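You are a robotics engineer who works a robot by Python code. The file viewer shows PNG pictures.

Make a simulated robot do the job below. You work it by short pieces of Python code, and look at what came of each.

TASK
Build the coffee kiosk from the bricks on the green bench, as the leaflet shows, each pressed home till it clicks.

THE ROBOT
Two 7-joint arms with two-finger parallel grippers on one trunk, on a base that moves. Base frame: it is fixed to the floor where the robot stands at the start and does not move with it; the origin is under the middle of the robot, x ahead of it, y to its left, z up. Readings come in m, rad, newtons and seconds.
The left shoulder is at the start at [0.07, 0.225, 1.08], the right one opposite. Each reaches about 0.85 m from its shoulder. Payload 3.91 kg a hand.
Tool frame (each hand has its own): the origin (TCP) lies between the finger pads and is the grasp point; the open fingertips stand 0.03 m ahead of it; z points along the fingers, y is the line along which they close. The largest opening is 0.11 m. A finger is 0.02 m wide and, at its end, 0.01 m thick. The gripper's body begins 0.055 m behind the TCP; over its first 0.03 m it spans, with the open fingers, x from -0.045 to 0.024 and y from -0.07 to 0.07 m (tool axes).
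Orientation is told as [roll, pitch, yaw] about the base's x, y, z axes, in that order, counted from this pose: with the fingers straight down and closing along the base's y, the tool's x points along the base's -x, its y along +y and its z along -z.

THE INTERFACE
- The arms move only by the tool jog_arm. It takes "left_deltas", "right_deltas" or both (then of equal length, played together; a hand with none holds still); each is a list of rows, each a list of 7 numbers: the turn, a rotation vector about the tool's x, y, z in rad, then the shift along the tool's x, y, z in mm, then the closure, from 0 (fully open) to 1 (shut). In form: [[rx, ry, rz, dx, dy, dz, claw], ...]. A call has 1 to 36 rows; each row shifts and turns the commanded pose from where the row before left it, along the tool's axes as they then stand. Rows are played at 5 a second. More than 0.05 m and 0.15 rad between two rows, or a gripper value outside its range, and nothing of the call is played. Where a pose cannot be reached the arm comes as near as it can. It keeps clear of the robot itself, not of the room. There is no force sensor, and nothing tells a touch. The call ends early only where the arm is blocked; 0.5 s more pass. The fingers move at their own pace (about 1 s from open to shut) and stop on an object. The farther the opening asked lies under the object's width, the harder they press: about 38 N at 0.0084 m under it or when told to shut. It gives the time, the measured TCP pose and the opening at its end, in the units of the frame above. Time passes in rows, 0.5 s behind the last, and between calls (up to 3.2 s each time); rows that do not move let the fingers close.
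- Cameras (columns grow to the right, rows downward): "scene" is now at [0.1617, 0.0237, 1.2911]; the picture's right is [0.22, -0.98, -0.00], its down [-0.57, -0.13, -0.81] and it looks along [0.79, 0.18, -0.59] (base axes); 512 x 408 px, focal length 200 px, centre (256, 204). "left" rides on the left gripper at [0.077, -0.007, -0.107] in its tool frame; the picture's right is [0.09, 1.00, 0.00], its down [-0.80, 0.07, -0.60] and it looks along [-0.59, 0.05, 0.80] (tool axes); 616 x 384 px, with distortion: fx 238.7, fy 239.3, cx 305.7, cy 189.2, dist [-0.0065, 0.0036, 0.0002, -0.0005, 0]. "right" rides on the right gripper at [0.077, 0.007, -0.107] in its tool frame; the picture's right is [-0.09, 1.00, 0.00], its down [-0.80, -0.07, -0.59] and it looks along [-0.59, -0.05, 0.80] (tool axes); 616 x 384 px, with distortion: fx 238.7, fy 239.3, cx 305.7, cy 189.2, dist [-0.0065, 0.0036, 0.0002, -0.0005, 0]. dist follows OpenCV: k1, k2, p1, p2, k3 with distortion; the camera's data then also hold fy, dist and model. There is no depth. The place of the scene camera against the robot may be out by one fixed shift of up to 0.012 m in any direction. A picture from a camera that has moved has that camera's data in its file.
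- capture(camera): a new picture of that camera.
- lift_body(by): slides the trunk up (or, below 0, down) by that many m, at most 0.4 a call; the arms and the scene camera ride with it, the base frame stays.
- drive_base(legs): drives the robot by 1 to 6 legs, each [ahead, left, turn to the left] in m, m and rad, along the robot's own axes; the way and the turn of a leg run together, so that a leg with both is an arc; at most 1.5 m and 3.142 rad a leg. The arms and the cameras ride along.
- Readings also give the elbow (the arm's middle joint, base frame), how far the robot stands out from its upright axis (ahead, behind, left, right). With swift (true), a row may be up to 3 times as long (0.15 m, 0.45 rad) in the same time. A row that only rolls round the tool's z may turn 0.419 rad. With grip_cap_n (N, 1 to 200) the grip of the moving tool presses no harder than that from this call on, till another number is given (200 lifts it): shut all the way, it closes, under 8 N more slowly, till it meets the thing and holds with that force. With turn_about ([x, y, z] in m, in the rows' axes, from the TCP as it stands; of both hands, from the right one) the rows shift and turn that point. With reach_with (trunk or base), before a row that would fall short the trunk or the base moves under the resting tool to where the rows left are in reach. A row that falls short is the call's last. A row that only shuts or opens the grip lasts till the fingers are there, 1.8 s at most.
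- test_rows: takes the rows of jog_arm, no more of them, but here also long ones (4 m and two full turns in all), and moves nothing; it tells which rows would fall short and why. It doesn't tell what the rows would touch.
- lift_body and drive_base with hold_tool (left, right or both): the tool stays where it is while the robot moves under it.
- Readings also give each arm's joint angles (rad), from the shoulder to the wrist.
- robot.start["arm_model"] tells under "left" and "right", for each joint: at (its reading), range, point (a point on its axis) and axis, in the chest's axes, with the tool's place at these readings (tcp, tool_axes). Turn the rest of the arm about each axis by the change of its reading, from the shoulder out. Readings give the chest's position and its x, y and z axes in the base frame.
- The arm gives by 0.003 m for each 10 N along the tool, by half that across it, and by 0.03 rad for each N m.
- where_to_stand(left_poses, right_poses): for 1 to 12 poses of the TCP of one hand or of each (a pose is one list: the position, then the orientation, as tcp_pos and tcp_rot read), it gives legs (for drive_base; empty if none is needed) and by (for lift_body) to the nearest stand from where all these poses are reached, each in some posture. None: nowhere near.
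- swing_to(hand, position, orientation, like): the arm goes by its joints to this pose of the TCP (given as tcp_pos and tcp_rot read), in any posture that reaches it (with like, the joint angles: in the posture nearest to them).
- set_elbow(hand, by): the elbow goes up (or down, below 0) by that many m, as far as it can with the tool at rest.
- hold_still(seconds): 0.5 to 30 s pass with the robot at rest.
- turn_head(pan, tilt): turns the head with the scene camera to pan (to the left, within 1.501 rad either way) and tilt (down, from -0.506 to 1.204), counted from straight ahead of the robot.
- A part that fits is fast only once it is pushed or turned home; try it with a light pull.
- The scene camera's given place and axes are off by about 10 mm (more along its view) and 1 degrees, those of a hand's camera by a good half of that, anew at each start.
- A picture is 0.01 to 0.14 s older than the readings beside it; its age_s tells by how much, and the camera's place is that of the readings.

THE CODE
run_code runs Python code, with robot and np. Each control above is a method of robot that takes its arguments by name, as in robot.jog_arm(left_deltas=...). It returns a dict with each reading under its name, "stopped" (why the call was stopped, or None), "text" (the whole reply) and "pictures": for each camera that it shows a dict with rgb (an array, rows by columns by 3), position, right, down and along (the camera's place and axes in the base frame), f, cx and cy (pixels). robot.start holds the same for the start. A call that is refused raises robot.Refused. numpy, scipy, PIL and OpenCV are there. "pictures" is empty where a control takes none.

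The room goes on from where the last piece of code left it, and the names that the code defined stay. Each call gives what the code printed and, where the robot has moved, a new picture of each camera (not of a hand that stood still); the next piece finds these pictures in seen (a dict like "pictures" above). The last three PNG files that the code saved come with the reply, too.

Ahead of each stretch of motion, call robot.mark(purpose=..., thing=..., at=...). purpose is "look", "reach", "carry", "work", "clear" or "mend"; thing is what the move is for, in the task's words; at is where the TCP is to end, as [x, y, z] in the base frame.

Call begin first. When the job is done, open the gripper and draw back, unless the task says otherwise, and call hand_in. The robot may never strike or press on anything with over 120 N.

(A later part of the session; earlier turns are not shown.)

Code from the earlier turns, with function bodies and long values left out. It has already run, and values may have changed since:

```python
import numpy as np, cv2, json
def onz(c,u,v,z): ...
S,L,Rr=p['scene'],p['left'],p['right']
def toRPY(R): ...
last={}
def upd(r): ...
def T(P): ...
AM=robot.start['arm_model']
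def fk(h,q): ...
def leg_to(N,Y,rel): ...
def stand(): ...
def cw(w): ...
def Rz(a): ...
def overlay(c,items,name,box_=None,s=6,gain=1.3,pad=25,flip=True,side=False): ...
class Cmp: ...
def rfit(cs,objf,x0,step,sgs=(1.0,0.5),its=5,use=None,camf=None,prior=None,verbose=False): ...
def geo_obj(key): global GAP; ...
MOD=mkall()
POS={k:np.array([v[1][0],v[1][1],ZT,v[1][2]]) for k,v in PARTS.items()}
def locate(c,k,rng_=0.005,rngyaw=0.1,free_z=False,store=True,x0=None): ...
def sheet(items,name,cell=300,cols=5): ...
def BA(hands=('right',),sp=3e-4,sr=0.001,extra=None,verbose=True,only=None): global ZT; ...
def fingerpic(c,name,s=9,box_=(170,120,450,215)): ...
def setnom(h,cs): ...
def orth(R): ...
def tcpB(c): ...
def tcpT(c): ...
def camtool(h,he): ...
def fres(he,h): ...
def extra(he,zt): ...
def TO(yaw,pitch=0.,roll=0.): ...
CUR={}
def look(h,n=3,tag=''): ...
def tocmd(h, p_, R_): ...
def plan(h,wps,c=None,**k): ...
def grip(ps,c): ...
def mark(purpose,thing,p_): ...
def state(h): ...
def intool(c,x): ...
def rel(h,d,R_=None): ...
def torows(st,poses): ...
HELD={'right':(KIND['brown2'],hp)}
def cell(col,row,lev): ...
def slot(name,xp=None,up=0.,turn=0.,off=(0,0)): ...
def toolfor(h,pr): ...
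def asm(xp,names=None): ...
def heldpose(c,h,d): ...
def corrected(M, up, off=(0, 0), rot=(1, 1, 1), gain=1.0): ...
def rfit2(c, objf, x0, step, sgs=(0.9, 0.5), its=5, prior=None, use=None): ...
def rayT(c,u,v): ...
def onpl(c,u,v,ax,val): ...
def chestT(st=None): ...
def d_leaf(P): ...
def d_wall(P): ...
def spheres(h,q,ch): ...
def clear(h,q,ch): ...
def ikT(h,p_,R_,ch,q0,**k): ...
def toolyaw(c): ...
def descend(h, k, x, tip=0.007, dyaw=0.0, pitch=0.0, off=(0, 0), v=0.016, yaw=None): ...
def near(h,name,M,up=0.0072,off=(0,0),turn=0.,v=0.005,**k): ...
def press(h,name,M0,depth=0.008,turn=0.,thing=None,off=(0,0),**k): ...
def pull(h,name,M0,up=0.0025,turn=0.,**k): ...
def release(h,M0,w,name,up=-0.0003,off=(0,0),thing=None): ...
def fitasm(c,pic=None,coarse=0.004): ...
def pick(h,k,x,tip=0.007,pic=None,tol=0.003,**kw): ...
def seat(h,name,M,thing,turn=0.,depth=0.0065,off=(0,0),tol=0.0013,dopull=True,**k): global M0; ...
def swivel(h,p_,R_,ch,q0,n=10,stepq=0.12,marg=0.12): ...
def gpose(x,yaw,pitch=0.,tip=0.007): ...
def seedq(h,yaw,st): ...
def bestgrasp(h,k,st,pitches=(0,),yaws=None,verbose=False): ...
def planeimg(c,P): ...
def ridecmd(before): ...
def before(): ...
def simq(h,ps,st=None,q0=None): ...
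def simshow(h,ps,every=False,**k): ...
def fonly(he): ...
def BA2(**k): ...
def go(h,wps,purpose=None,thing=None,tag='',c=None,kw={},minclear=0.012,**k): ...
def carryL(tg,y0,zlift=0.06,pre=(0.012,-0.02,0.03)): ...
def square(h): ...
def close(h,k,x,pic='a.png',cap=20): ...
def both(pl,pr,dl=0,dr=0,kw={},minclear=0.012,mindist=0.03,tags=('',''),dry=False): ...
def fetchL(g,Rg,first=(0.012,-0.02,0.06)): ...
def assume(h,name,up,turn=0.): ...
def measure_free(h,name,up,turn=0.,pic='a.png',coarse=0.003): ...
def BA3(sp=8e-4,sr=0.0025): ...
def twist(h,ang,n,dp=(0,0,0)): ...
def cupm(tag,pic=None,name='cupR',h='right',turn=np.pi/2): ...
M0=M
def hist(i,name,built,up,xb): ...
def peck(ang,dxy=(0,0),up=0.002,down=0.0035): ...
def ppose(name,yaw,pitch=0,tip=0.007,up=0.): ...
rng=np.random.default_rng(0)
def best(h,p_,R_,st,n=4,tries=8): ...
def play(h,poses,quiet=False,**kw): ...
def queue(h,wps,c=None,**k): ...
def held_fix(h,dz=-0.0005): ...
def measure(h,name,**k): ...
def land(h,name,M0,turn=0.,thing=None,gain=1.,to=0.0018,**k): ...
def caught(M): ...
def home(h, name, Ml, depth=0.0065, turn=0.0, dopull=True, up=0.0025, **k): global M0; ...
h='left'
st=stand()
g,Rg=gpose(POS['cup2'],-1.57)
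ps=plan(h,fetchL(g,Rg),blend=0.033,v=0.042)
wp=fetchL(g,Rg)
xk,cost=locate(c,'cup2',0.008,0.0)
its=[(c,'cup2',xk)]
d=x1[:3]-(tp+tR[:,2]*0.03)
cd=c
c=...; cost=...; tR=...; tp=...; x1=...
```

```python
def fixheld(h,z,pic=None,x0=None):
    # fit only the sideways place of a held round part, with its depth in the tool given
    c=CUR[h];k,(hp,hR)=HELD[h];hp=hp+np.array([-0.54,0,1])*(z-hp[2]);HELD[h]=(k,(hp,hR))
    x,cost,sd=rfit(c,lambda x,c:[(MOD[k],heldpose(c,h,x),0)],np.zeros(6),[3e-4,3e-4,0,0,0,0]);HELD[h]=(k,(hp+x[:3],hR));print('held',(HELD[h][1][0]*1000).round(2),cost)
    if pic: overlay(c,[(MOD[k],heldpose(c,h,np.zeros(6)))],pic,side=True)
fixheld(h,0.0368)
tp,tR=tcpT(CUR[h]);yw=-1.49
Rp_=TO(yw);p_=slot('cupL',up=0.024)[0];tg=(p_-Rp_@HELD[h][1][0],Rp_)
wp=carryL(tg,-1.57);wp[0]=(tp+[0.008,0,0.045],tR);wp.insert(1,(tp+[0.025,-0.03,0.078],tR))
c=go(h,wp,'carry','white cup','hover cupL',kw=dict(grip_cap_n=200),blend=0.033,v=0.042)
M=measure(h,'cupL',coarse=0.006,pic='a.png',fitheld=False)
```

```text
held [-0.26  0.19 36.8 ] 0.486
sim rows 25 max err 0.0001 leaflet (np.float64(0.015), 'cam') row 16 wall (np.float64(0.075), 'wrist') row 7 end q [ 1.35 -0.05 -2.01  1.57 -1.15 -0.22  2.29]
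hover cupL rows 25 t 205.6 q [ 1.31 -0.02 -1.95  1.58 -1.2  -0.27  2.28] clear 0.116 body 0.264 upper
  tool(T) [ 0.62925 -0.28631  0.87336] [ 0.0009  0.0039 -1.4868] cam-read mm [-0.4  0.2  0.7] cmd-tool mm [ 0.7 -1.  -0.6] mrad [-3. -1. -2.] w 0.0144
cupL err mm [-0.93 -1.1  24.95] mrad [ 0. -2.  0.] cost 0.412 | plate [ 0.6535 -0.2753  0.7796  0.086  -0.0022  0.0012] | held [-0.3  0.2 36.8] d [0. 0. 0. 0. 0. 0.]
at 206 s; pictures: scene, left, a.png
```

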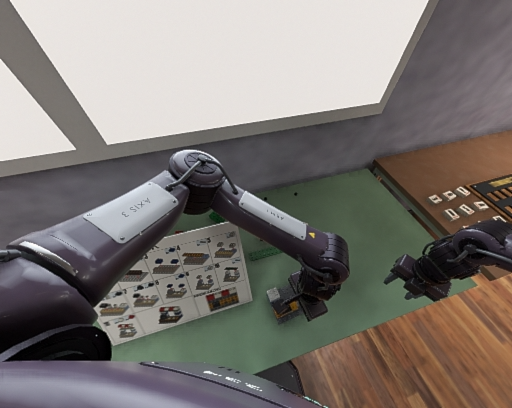

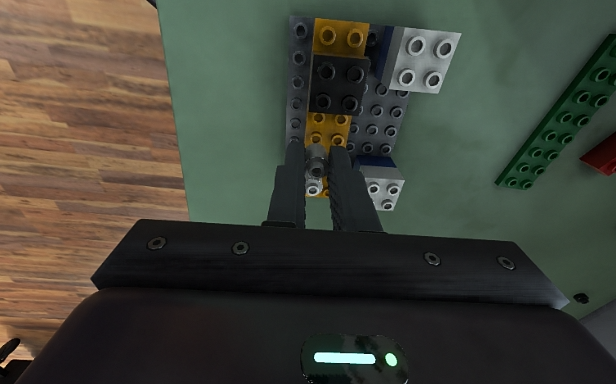

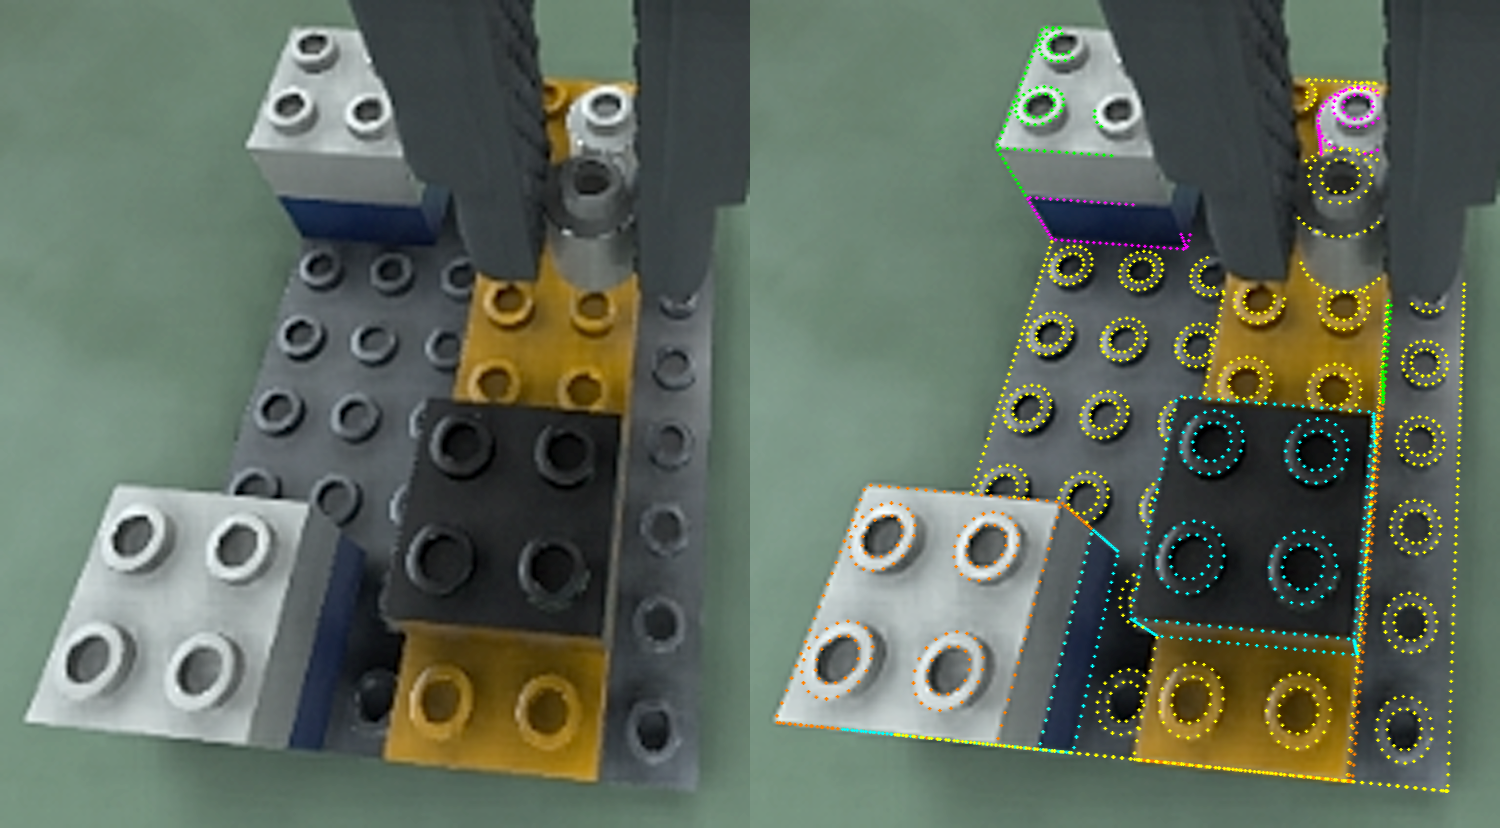

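```python
M0=near(h,'cupL',M,up=0.0068,pic=None,fitheld=False)
fixheld(h,0.0368,pic='b.png');M0=measure(h,'cupL',coarse=0,pic='a.png',fitheld=False)
```

```text
cupL err mm [0.56 1.3  7.21] mrad [ 2. -2.  0.] cost 0.389 | plate [ 0.6524 -0.2759  0.779   0.0792 -0.0036  0.0014] | held [-0.3  0.2 36.8] d [0. 0. 0. 0. 0. 0.]
held [-0.1   0.03 36.8 ] 0.492
cupL err mm [0.4  1.46 7.23] mrad [ 2. -2.  0.] cost 0.389 | plate [ 0.6524 -0.2759  0.779   0.0791 -0.0036  0.0014] | held [-0.1  0.  36.8] d [0. 0. 0. 0. 0. 0.]
at 207 s; pictures: scene, left, b.png, a.png
```

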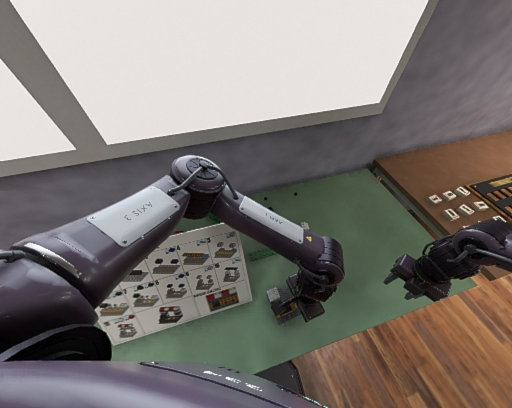

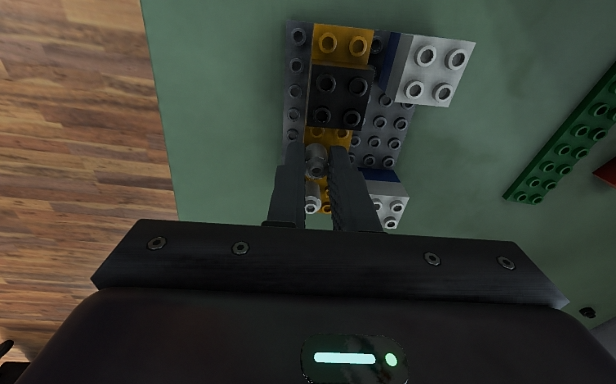

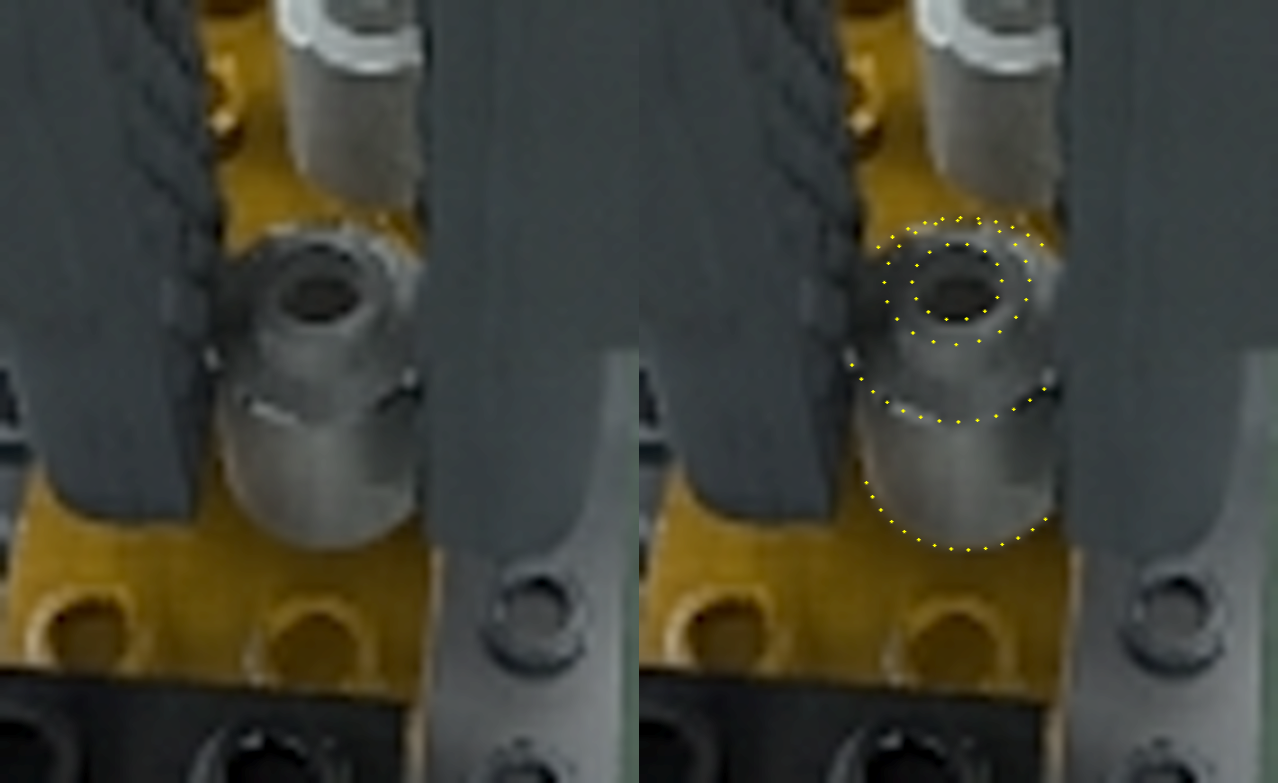

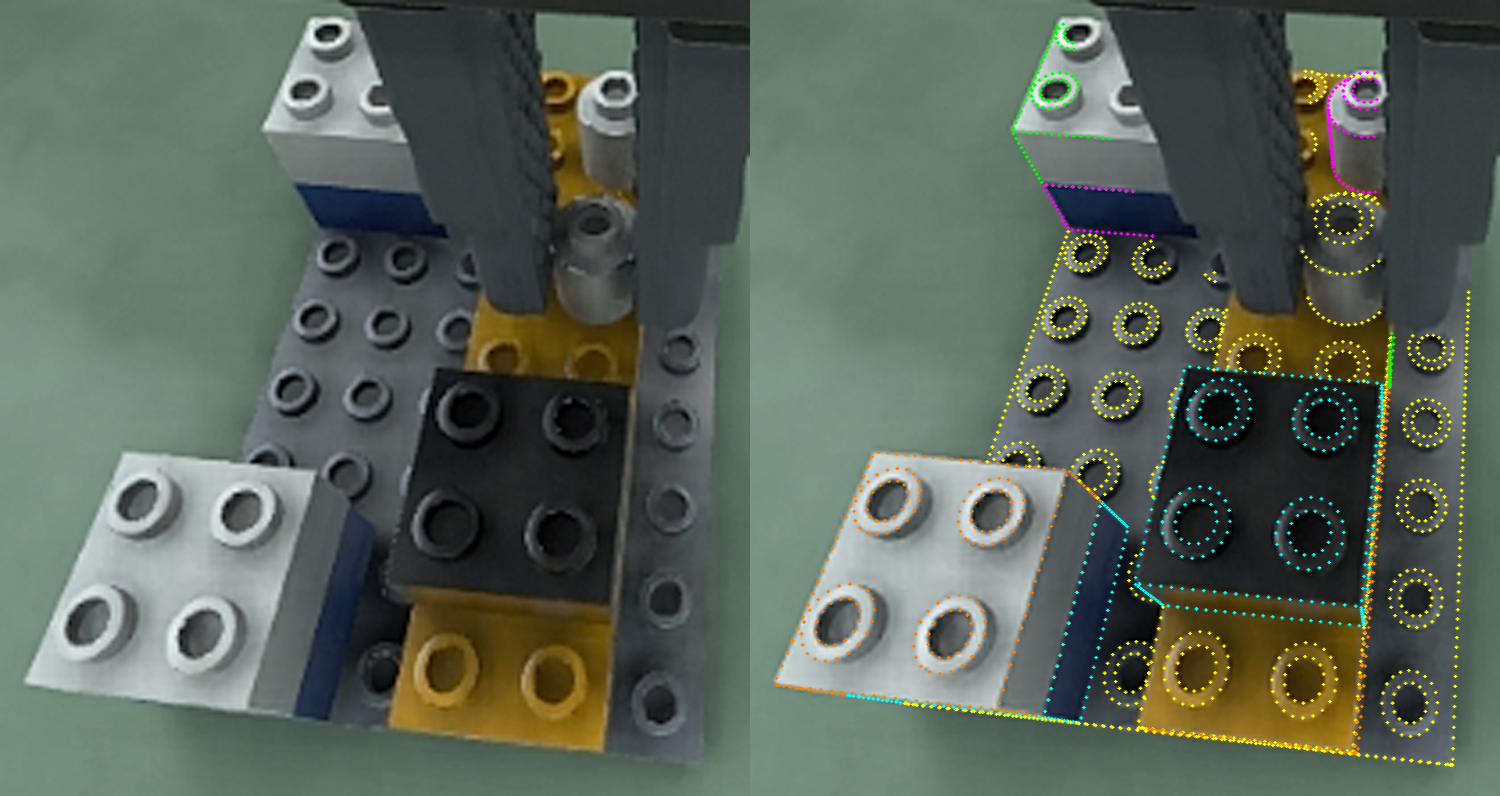

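```python
Ml=land(h,'cupL',M0,thing='white cup',to=0.0024,fitheld=False,pic='a.png');state(h)
```

```text
cupL err mm [0.02 0.04 2.93] mrad [ 2. -3.  0.] cost 0.4 | plate [ 0.6527 -0.2756  0.7785  0.0791 -0.0037  0.0019] | held [-0.1  0.  36.8] d [0. 0. 0. 0. 0. 0.]
  tool(T) [ 0.62944 -0.28541  0.85031] [ 0.0004  0.0045 -1.4848] cam-read mm [-0.4 -0.3 -0.5] cmd-tool mm [ 1.1 -2.2 -0.5] mrad [-4.  0. -4.] w 0.0144
at 208 s; pictures: scene, left, a.png
```

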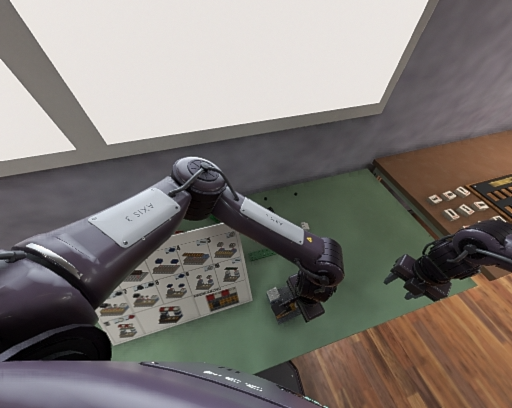

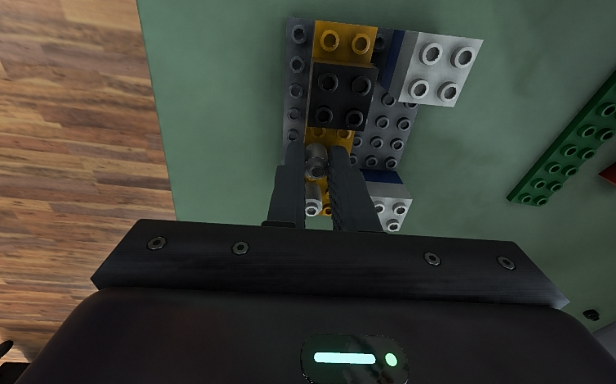

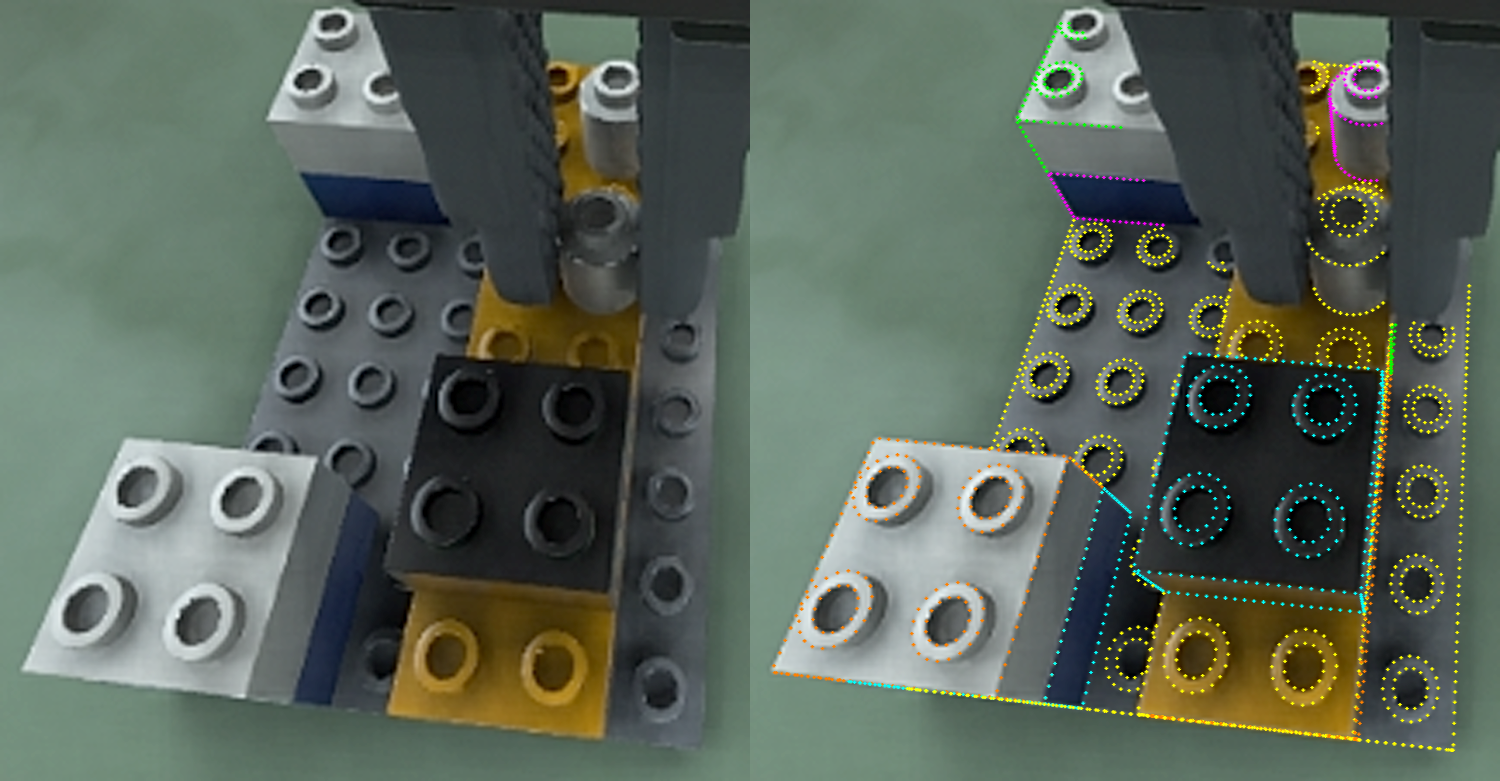

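```python
M=home(h,'cupL',Ml,depth=0.004,fitheld=False)
```

```text
cupL err mm [0.02 0.02 0.24] mrad [2. 1. 0.] cost 0.387 | plate [ 0.6528 -0.2752  0.7801  0.0789 -0.0044  0.0021] | held [-0.1  0.  36.8] d [0. 0. 0. 0. 0. 0.]
cupL err mm [-0.01 -0.05  0.1 ] mrad [-1. -4.  0.] cost 0.386 | plate [ 0.6538 -0.2759  0.7803  0.083  -0.0057  0.008 ] | held [-0.1  0.  36.8] d [0. 0. 0. 0. 0. 0.]
  hand rose mm 0.3 0.2
at 210 s; pictures: scene, a.png, b.png
```

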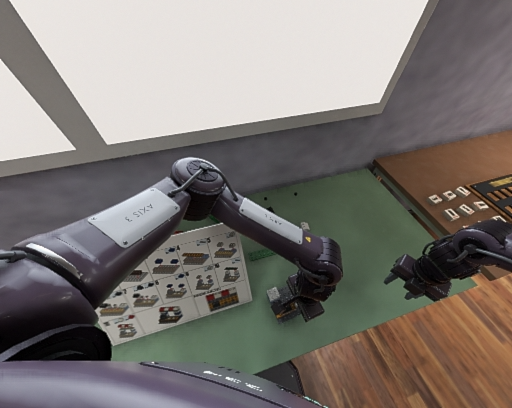

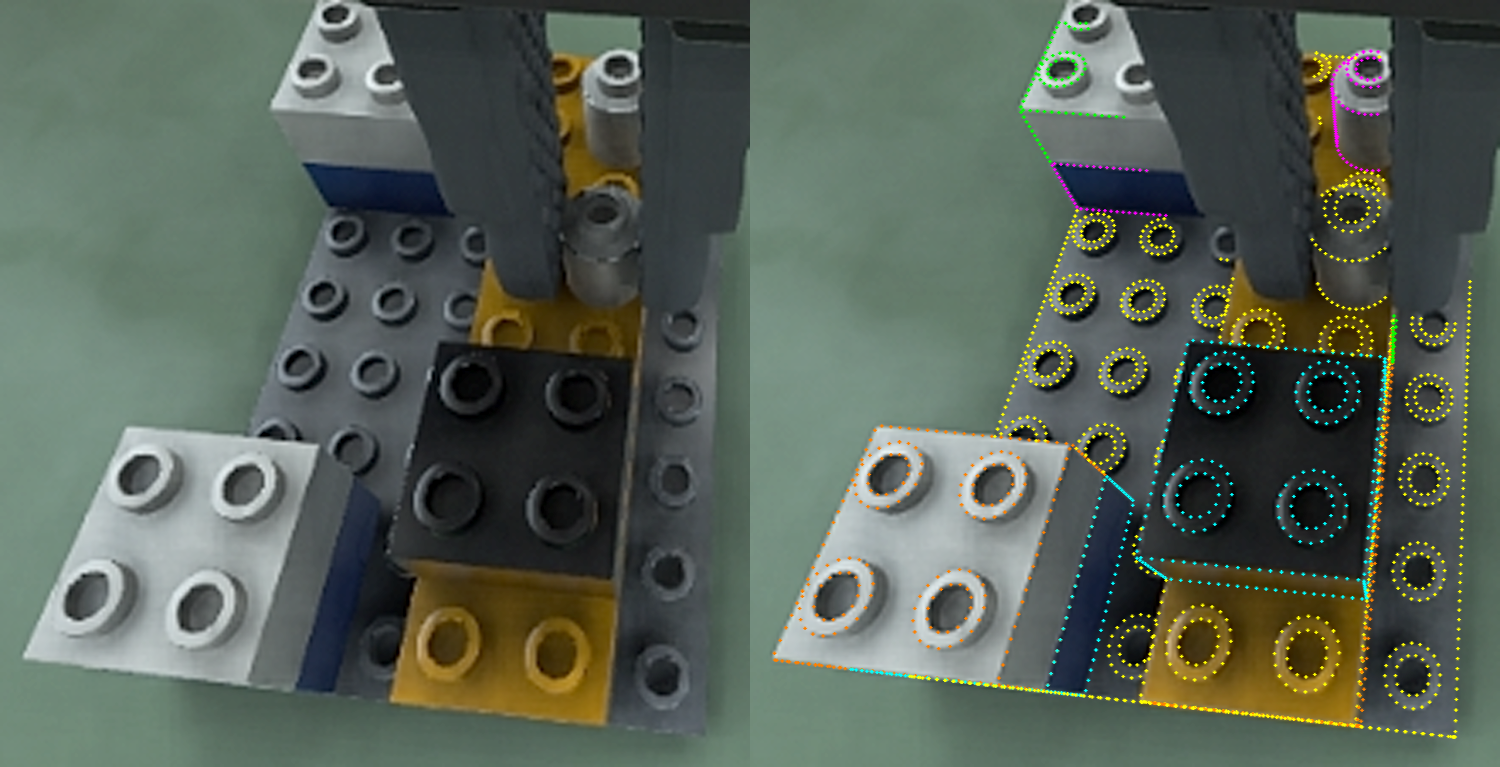

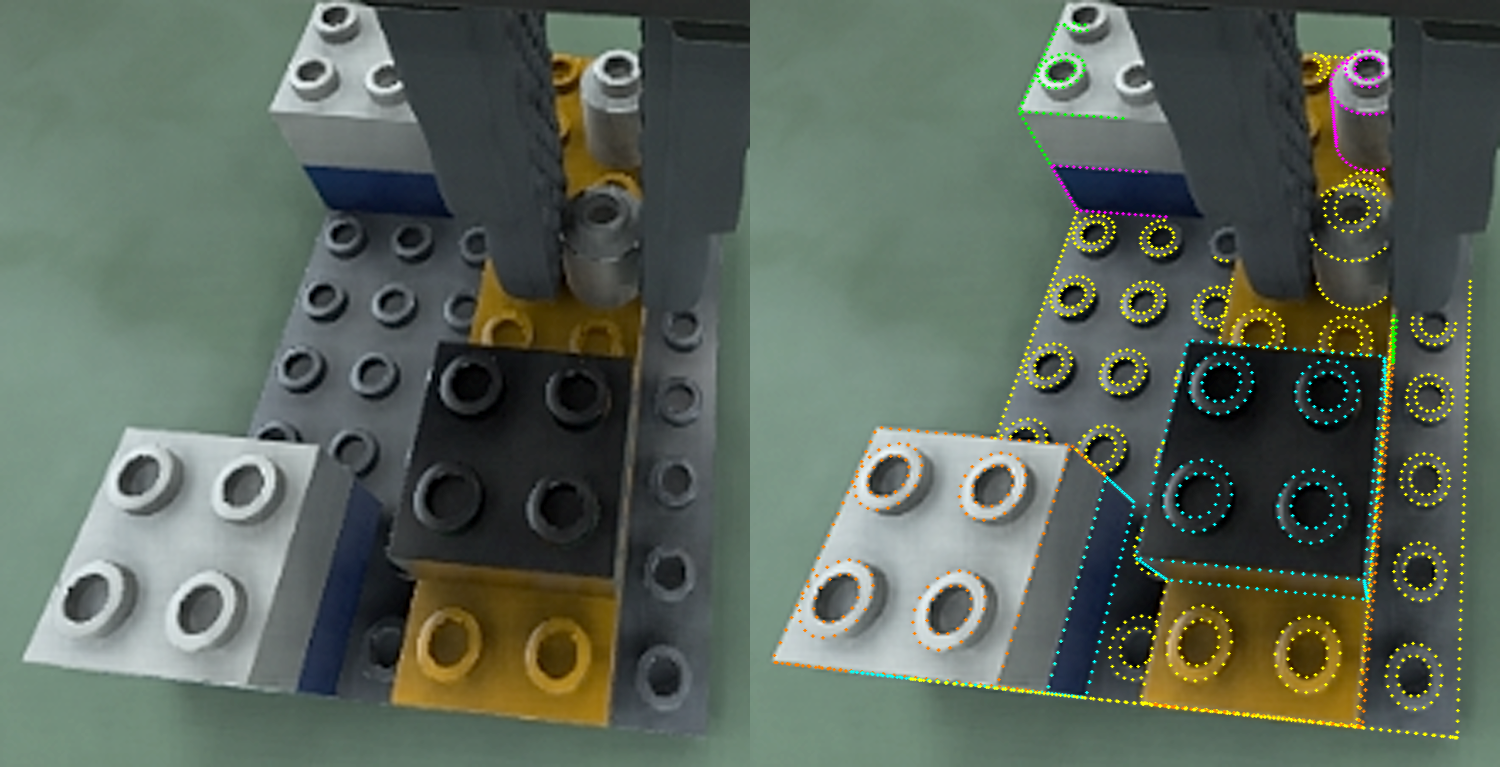

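```python
M=pull(h,'cupL',M0,up=0.0048,pic='b.png',ptilt=0.01,fitheld=False);state(h)
```

```text
cupL err mm [ 0.   -0.01  0.45] mrad [  4. -29.   0.] cost 0.393 | plate [ 0.6516 -0.2768  0.7821  0.0779 -0.0141  0.032 ] | held [-0.1  0.  36.8] d [0. 0. 0. 0. 0. 0.]
  hand rose mm 3.2 2.8
  tool(T) [ 0.62947 -0.28607  0.85225] [-0.0035 -0.0016 -1.4855] cam-read mm [-0.4  0.2 -0.5] cmd-tool mm [ 1.  -1.6 -0.1] mrad [ 2. -3. -4.] w 0.0144
at 210 s; pictures: scene, b.png
```

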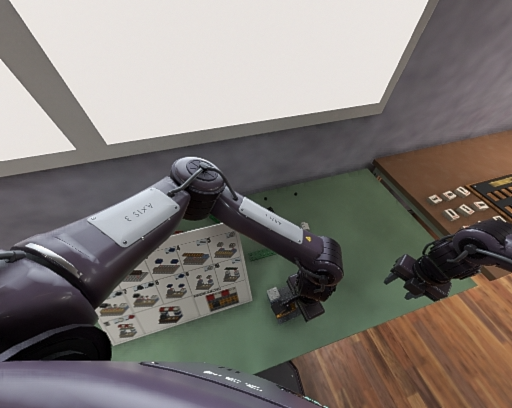

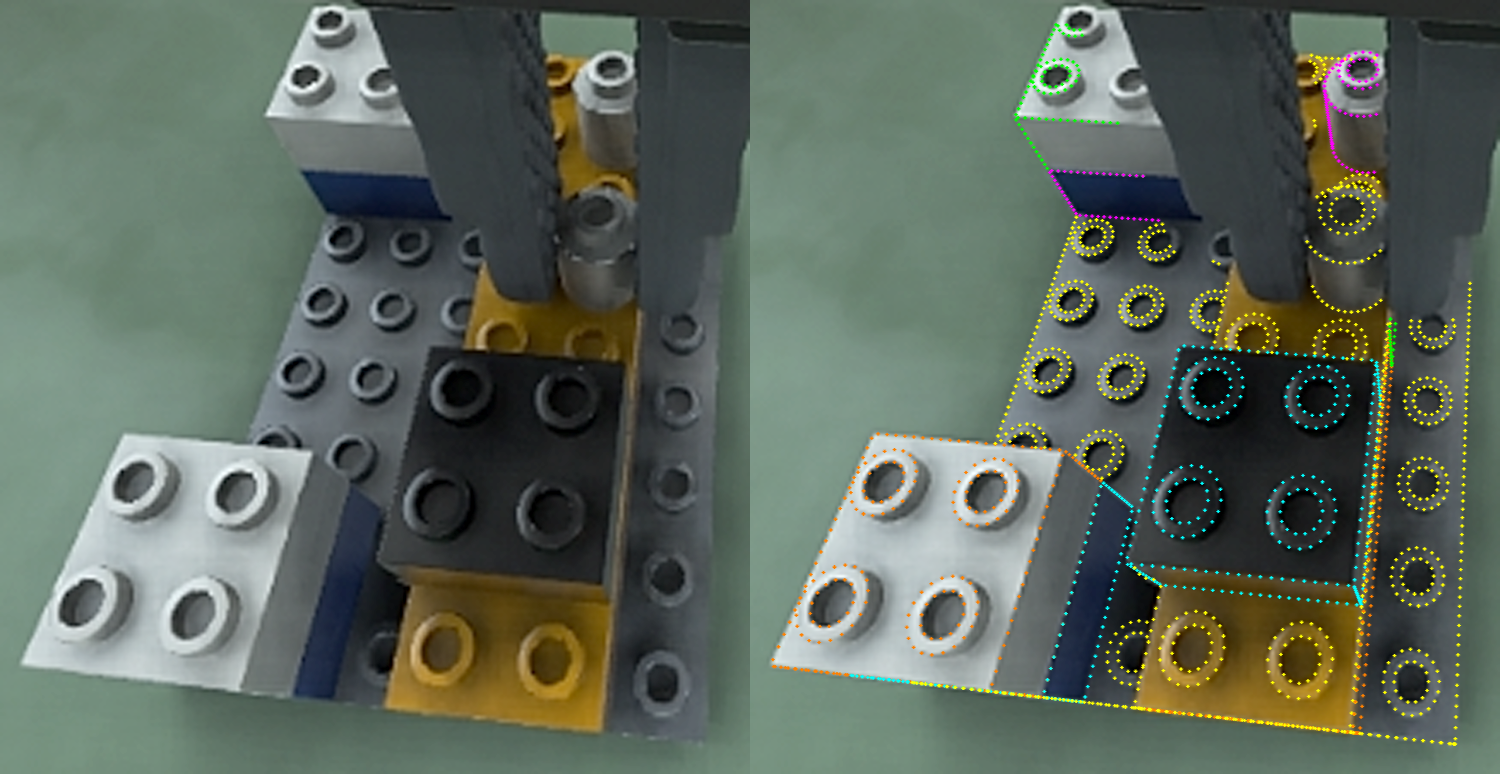

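```python
release(h,M0,0.026,'cupL',thing='white cup')
x=measure_free(h,'cupL',0.,pic='a.png')
stL=stand();stR=np.array([0.40,-0.42,0.77,1.329]);yb=POS['base'][3]
def best(h,p_,R_,st,n=4,tries=6):
    ch=chestT(st);q0=seedq(h,toRPY(R_)[2],st);qs=[]
    for i in range(tries):
        q=q0+(rng.normal(size=7)*0.3 if i>2 else 0);q[6]=(q0[6],0,-q0[6])[i%3]
        qs=swivel(h,p_,R_,ch,np.clip(q,*(AM[h]['range'].T+[[0.15],[-0.15]])),n=n)
        if qs: break
    if not qs: return None
    cl=[clear(h,q,ch) for q in qs];i=int(np.argmax([min(c_[0],c_[2]) for c_ in cl]));return round(float(min(cl[i][0],cl[i][2])),3),cl[i][1 if cl[i][0]<cl[i][2] else 3],qs[i].round(2).tolist()
for pt in (-0.35,-0.45,-0.55):
    print('ws2',pt,best('right',*gpose(POS['ws2'],0.888,pt),stR))
    for s_ in ('s3','s1'): print('  ',s_,'L',best('right',*ppose(s_,yb+np.pi,pt),stL),'\n      R',best('right',*ppose(s_,yb+np.pi,pt),stR))
print('ks',best('right',*gpose(POS['ks'],3.426),stR),best('right',*ppose('ks',yb+np.pi),stR))
for k in ('lid1','lid2'):
    for pt in (-0.06,-0.12): print(k,pt,best('right',*gpose(POS[k],0.0,pt,0.001),stR))
for z in (1.329,1.28,1.24): print('ws1 L',z,best('right',*gpose(POS['ws1'],1.446),[*stL[:3],z]),best('right',*gpose(POS['ws1'],1.446+np.pi),[*stL[:3],z]))
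```

```text
released cupL w 0.0262 t 211.3
cupL free: off mm [-0.11 -0.19 -0.44] yaw,tilts mrad [0. 1. 2.] cost 0.408 plate [ 0.6514 -0.2766  0.78    0.0783 -0.004   0.0021]
ws2 -0.35 (-0.008, 'body', [1.29, 0.69, -2.13, 0.99, -0.49, 0.07, 1.93])
   s3 L (0.096, 'body', [1.49, 0.09, -2.07, 1.39, -1.35, 0.22, -0.95]) 
      R (0.096, 'body', [1.42, 0.84, -2.05, 2.07, -0.98, -0.02, 0.27])
   s1 L (0.053, 'cam', [1.47, -0.02, -2.04, 1.42, -1.35, 0.21, -0.81]) 
      R (0.053, 'cam', [1.4, 0.65, -1.97, 1.91, -1.02, 0.04, 0.33])
ws2 -0.45 (-0.002, 'body', [1.27, 0.76, -2.14, 1.08, -0.36, -0.02, 1.93])
   s3 L (0.092, 'body', [1.52, -0.04, -2.18, 1.26, -1.35, 0.4, -0.99]) 
      R (0.092, 'body', [1.4, 0.86, -2.04, 2.01, -0.97, 0.1, 0.2])
   s1 L (0.047, 'body', [1.5, -0.13, -2.14, 1.29, -1.35, 0.39, -0.85]) 
      R (0.047, 'body', [1.38, 0.67, -1.96, 1.85, -1.0, 0.16, 0.26])
ws2 -0.55 (0.004, 'body', [1.25, 0.81, -2.15, 1.15, -0.22, -0.09, 1.91])
   s3 L (0.086, 'body', [1.54, -0.18, -2.33, 1.12, -1.35, 0.61, -1.04]) 
      R (0.086, 'body', [1.38, 0.87, -2.03, 1.95, -0.97, 0.22, 0.13])
   s1 L (0.038, 'body', [1.52, -0.26, -2.27, 1.15, -1.35, 0.59, -0.91]) 
      R (0.038, 'body', [1.36, 0.68, -1.95, 1.79, -0.99, 0.28, 0.19])
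ks (0.024, 'cam', [1.36, 0.76, -2.18, 1.19, -0.82, 0.12, -0.57]) (0.077, 'cam', [1.3, 0.3, -2.03, 1.91, -1.14, -0.41, 0.7])
lid1 -0.06 (0.016, 'body', [1.35, 0.63, -2.34, 0.85, -0.7, 0.33, 2.82])
lid1 -0.12 (0.022, 'body', [1.3, 0.69, -2.17, 0.91, -0.77, 0.15, 2.74])
lid2 -0.06 (0.021, 'wrist', [1.43, 1.01, -2.43, 1.17, -0.59, 0.2, 2.67])
lid2 -0.12 (0.032, 'wrist', [1.45, 1.04, -2.44, 1.24, -0.57, 0.11, 2.69])
ws1 L 1.329 None None
ws1 L 1.28 None (0.177, 'body', [1.06, -0.17, -0.4, 0.15, -0.67, -1.12, 2.06])
ws1 L 1.24 None (0.177, 'body', [1.15, -0.15, -0.52, 0.15, -0.98, -1.06, 2.38])
at 211 s; pictures: scene, left, a.png
```

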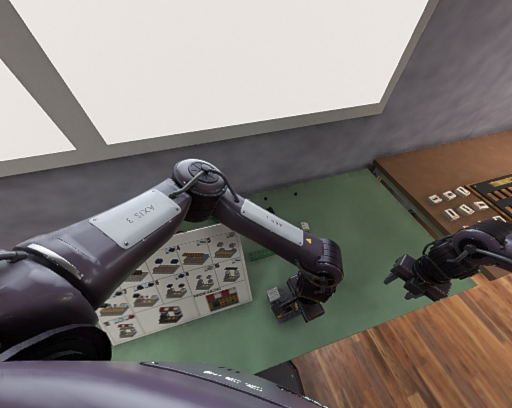

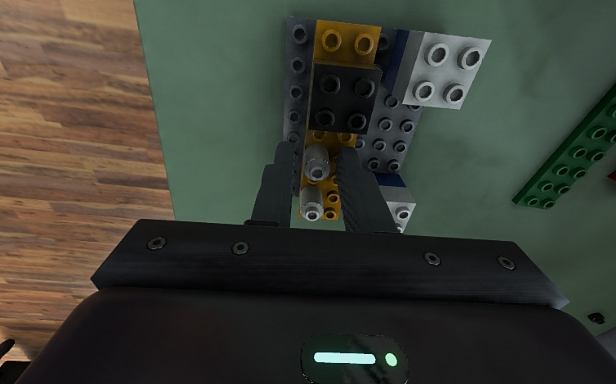

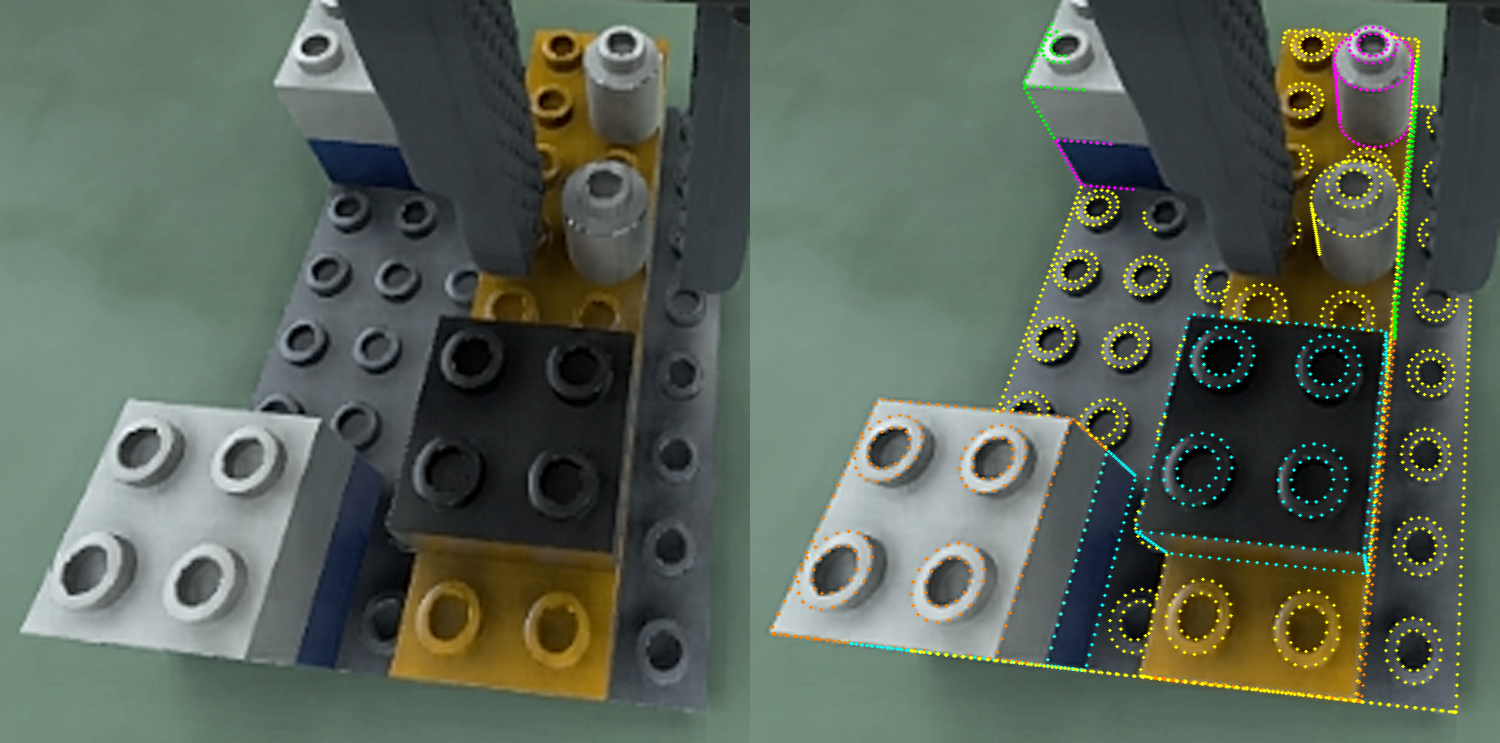

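```python
print(T(onz(S,385,331,0.)), T(onz(S,170,372,0.)))
tp,tR=tcpT(CUR['left'])
c=go('left',[(tp+[0,0,0.04],tR),(np.array([0.625,-0.265,0.925]),tR)],'clear','white cup','left up',blend=0.015)
def simdrive(st1,n=8):
    s0=stand();lg=leg_to(*st1[:3]);out=[]
    for t in np.linspace(0,1,n):
        da=lg[2]*t;sx,cx=(np.sin(da)/lg[2],(1-np.cos(da))/lg[2]) if abs(lg[2])>1e-6 else (t,0)
        d=np.array([[sx,-cx],[cx,sx]])@lg[:2];s_=np.r_[s0[:2]+Rz(s0[2])[:2,:2]@d,s0[2]+da,s0[3]];ch=chestT(s_)
        o=[]
        for hh in ('left','right'):
            q=np.array(last[hh+'_joint angles']);tp_=ch[0]+ch[1]@fk(hh,q)[0];o+=[tp_.round(3).tolist(),*[float(a) if not isinstance(a,str) else a for a in clear(hh,q,ch)]]
        print(s_[:3].round(3),o)
    return lg
lg=simdrive(stR);print(lg)
```

```text
[ 0.5581  -0.85545  0.     ] [0.5434  0.35189 0.     ]
sim rows 4 max err 0.0001 leaflet (np.float64(0.113), 'body') row 0 wall (np.float64(0.26), 'upper') row 2 end q [ 1.46  0.03 -1.95  1.78 -1.22 -0.19  2.41]
left up rows 4 t 212.8 q [ 1.44  0.04 -1.92  1.8  -1.25 -0.21  2.42] clear 0.12 body 0.26 upper
  tool(T) [ 0.62706 -0.26405  0.92559] [-0.0019  0.0006 -1.4854] cam-read mm [-0.5 -0.2 -0.1] cmd-tool mm [ 0.7 -2.  -0.6] mrad [-0. -2. -4.] w 0.0262
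[ 0.402 -0.051 -0.594] [[0.631, -0.262, 0.931], 0.116, 'body', 0.255, 'upper', [0.578, -0.572, 0.909], 0.368, 'body', 0.469, 'body']
[ 0.37  -0.098 -0.399] [[0.636, -0.261, 0.931], 0.11, 'body', 0.287, 'upper', [0.644, -0.575, 0.909], 0.349, 'body', 0.393, 'cam']
[ 0.348 -0.151 -0.204] [[0.64, -0.259, 0.931], 0.107, 'body', 0.326, 'upper', [0.709, -0.565, 0.909], 0.325, 'body', 0.317, 'cam']
[ 0.337 -0.207 -0.009] [[0.644, -0.257, 0.931], 0.104, 'body', 0.37, 'upper', [0.772, -0.543, 0.909], 0.297, 'body', 0.248, 'cam']
[ 0.337 -0.264  0.186] [[0.648, -0.253, 0.931], 0.094, 'body', 0.391, 'body', [0.828, -0.51, 0.909], 0.265, 'body', 0.187, 'cam']
[ 0.347 -0.32   0.38 ] [[0.651, -0.249, 0.931], 0.085, 'body', 0.395, 'body', [0.877, -0.466, 0.909], 0.227, 'body', 0.138, 'cam']
[ 0.369 -0.372  0.575] [[0.653, -0.244, 0.931], 0.083, 'body', 0.4, 'wrist', [0.917, -0.413, 0.909], 0.185, 'body', 0.102, 'cam']
[ 0.4  -0.42  0.77] [[0.654, -0.239, 0.931], 0.087, 'body', 0.4, 'wrist', [0.946, -0.354, 0.909], 0.141, 'body', 0.08, 'cam']
[-0.03680740190622748, -0.3975570102422419, 1.3635000000000002]
at 213 s; pictures: scene, left
```

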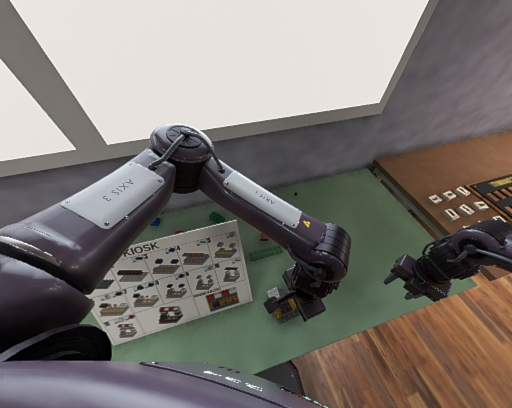

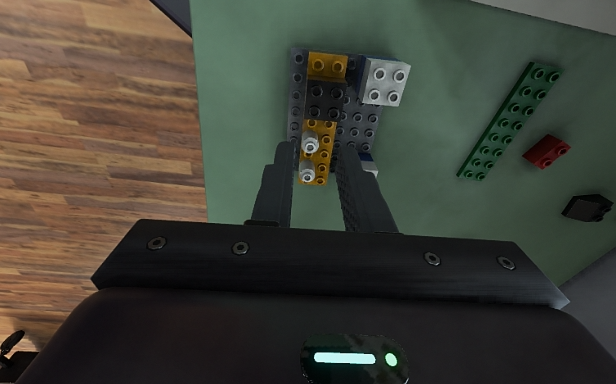

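```python
mark('reach','black slope brick',[0.946,-0.354,0.905])
b=before();r=upd(robot.drive_base(legs=[lg]));print(r['stopped'],r['text'][:200]);ridecmd(b)
for hh in ('left','right'): look(hh,tag='at R');state(hh)
print(stand())
c=CUR['right'];its=[]
for k in ('ks','lid1','lid2','ws2','ws1','rs1'):
    try:
        x_,co=locate(c,k,0.012,0.05,store=False);print(k,x_.round(4),co,((x_-POS[k])*1000).round(1));its.append((c,k,x_))
    except Exception as e: print(k,e)
sheet(its,'a.png',cols=3,cell=300)
print(fitasm(CUR['left'],coarse=0.012))
```

```text
None time: 216.6
left_tcp_pos: [0.6953, 0.0112, 0.9247]
left_tcp_rot: [-0.001, 0.0, 0.22]
left_gripper_width: 0.0262
left_joint angles: [1.44, 0.04, -1.922, 1.799, -1.25, -0.209, 2.423]
left_elbow: [0.4813
  tool(T) [ 0.65041 -0.23799  0.92637] [-0.003   0.0008 -0.1463] cam-read mm [-2.8 -0.3  1.7] cmd-tool mm [ 4.8 -1.  -2.4] mrad [ 2. -1.  2.] w 0.0262
  tool(T) [ 0.94104 -0.36182  0.90127] [ 0.0039 -0.0012 -2.8742] cam-read mm [-0.3 -2.5 -1. ] cmd-tool mm [ 5.4  6.  -1.3] mrad [11. -1.  7.] w 0.0503
[ 0.39119 -0.41772  0.7515   1.3288 ]
ks [ 1.0104 -0.3341  0.7792  0.2831] 0.201 [ 0.2 -0.5  0.  -1.7]
lid1 [ 1.0779 -0.3541  0.7792  0.    ] 9 [-12. -12.   0.   0.]
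lid2 [ 1.0642 -0.5     0.7792  0.    ] 9 [-12. -12.   0.   0.]
ws2 [ 1.0794 -0.2582  0.7792 -2.3032] 9 [-12. -12.   0. -50.]
ws1 [ 0.8873 -0.4554  0.7792  1.7186] 9 [ -7.6  -6.3   0.  272.2]
rs1 [ 0.9016 -0.2719  0.7792  2.8262] 0.301 [ 0.1 -0.6  0.  -0.9]
assembly [ 0.6503 -0.276   0.7805  0.0784 -0.0009 -0.0002] 0.411
[ 0.65032 -0.27603  0.78053  0.07842 -0.00088 -0.00021]
at 217 s; pictures: scene, right, left, a.png
```

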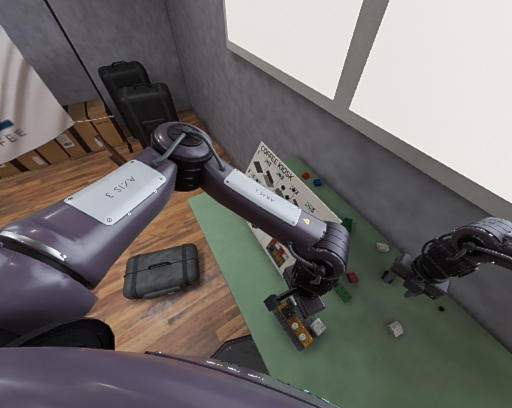

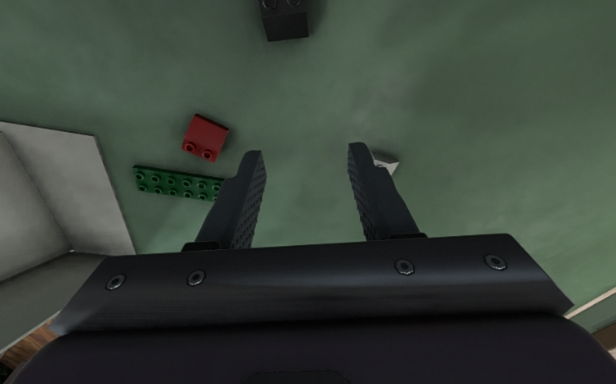

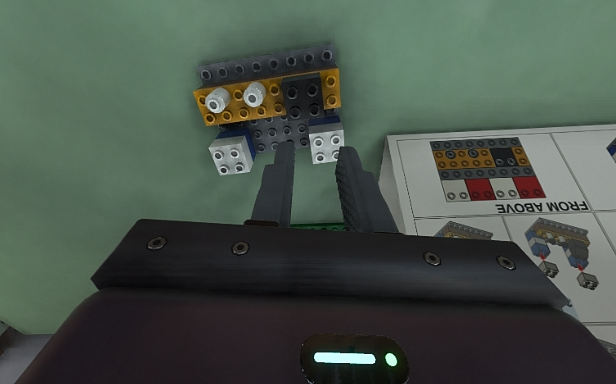

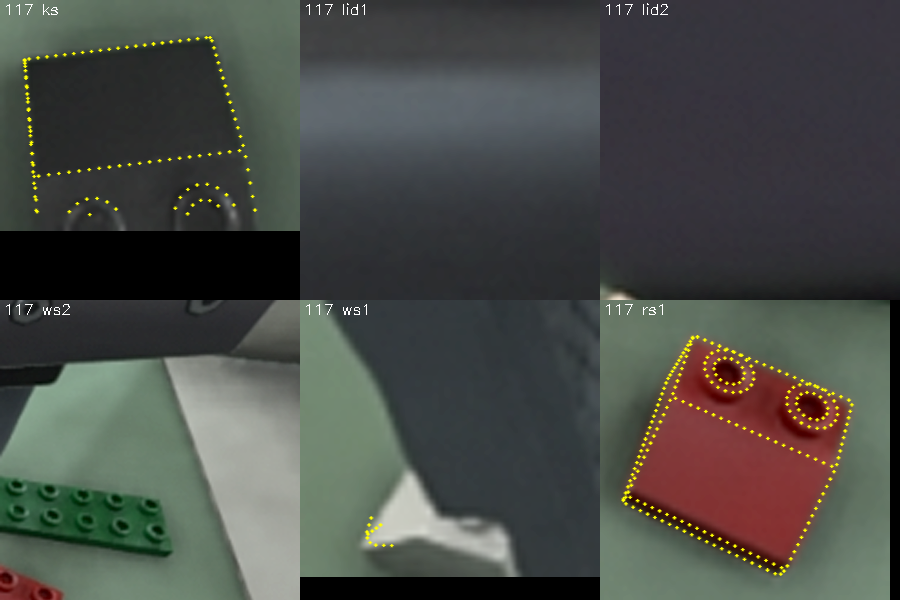

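```python
POS['base']=np.array([0.6503,-0.276,0.7795,0.0784])
h='right';xk=POS['ks'].copy();g,Rg=gpose(xk,xk[3]+np.pi);g=g+Rz(xk[3])@[0.003,0,0]
tl,tRl=tcpT(CUR['left'])
pl=plan('left',[(np.array([0.52,-0.05,0.96]),TO(-0.6))],v=0.035)
pr=plan('right',[(g+[0,0,0.04],Rg)],v=0.025)
both(pl,pr,dry=True)
mark('reach','black slope brick',g)
both(pl,pr,tags=('aside','pre ks'))
c=CUR[h];xk,cost=locate(c,'ks',0.004,0.05);print(xk,cost);sheet([(c,'ks',xk)],'a.png',cols=1,cell=400)
```

```text
sim rows 9 max err 0.0 leaflet (np.float64(0.087), 'body') row 0 wall (np.float64(0.407), 'wrist') row 0 end q [ 1.75  0.78 -2.2   2.18 -1.08 -0.17  1.53]
sim rows 9 max err 0.0002 leaflet (np.float64(0.145), 'body') row 0 wall (np.float64(0.016), 'cam') row 5 end q [ 1.44  0.78 -2.14  1.22 -0.9   0.13 -0.61]
arm to arm 0.205 row 0 of 9
every row is in reach
sim rows 9 max err 0.0 leaflet (np.float64(0.087), 'body') row 0 wall (np.float64(0.407), 'wrist') row 0 end q [ 1.75  0.78 -2.2   2.18 -1.08 -0.17  1.53]
sim rows 9 max err 0.0002 leaflet (np.float64(0.145), 'body') row 0 wall (np.float64(0.016), 'cam') row 5 end q [ 1.44  0.78 -2.14  1.22 -0.9   0.13 -0.61]
arm to arm 0.205 row 0 of 9
left aside t 219.1 q [ 1.69  0.83 -2.12  2.19 -1.14 -0.2   1.52] 0.195 body 0.52 body
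  tool(T) [ 0.52136 -0.05122  0.95689] [ 0.0008 -0.0016 -0.5949] cam-read mm [-1.2 -2.6 -0.1] cmd-tool mm [3.4 0.3 0.7] mrad [ 3.  1. -3.] w 0.0262
right pre ks t 219.1 q [ 1.46  0.82 -2.13  1.27 -0.93  0.1  -0.6 ] 0.168 body 0.022 cam
  tool(T) [ 1.01284 -0.33322  0.85665] [-0.0011 -0.0005 -2.8586] cam-read mm [-0.  -2.9 -1.1] cmd-tool mm [ 5.7  6.5 -1.7] mrad [10. -2.  9.] w 0.0503
[ 1.0097  -0.33426  0.77924  0.27864] 0.358
at 219 s; pictures: scene, right, left, a.png
```

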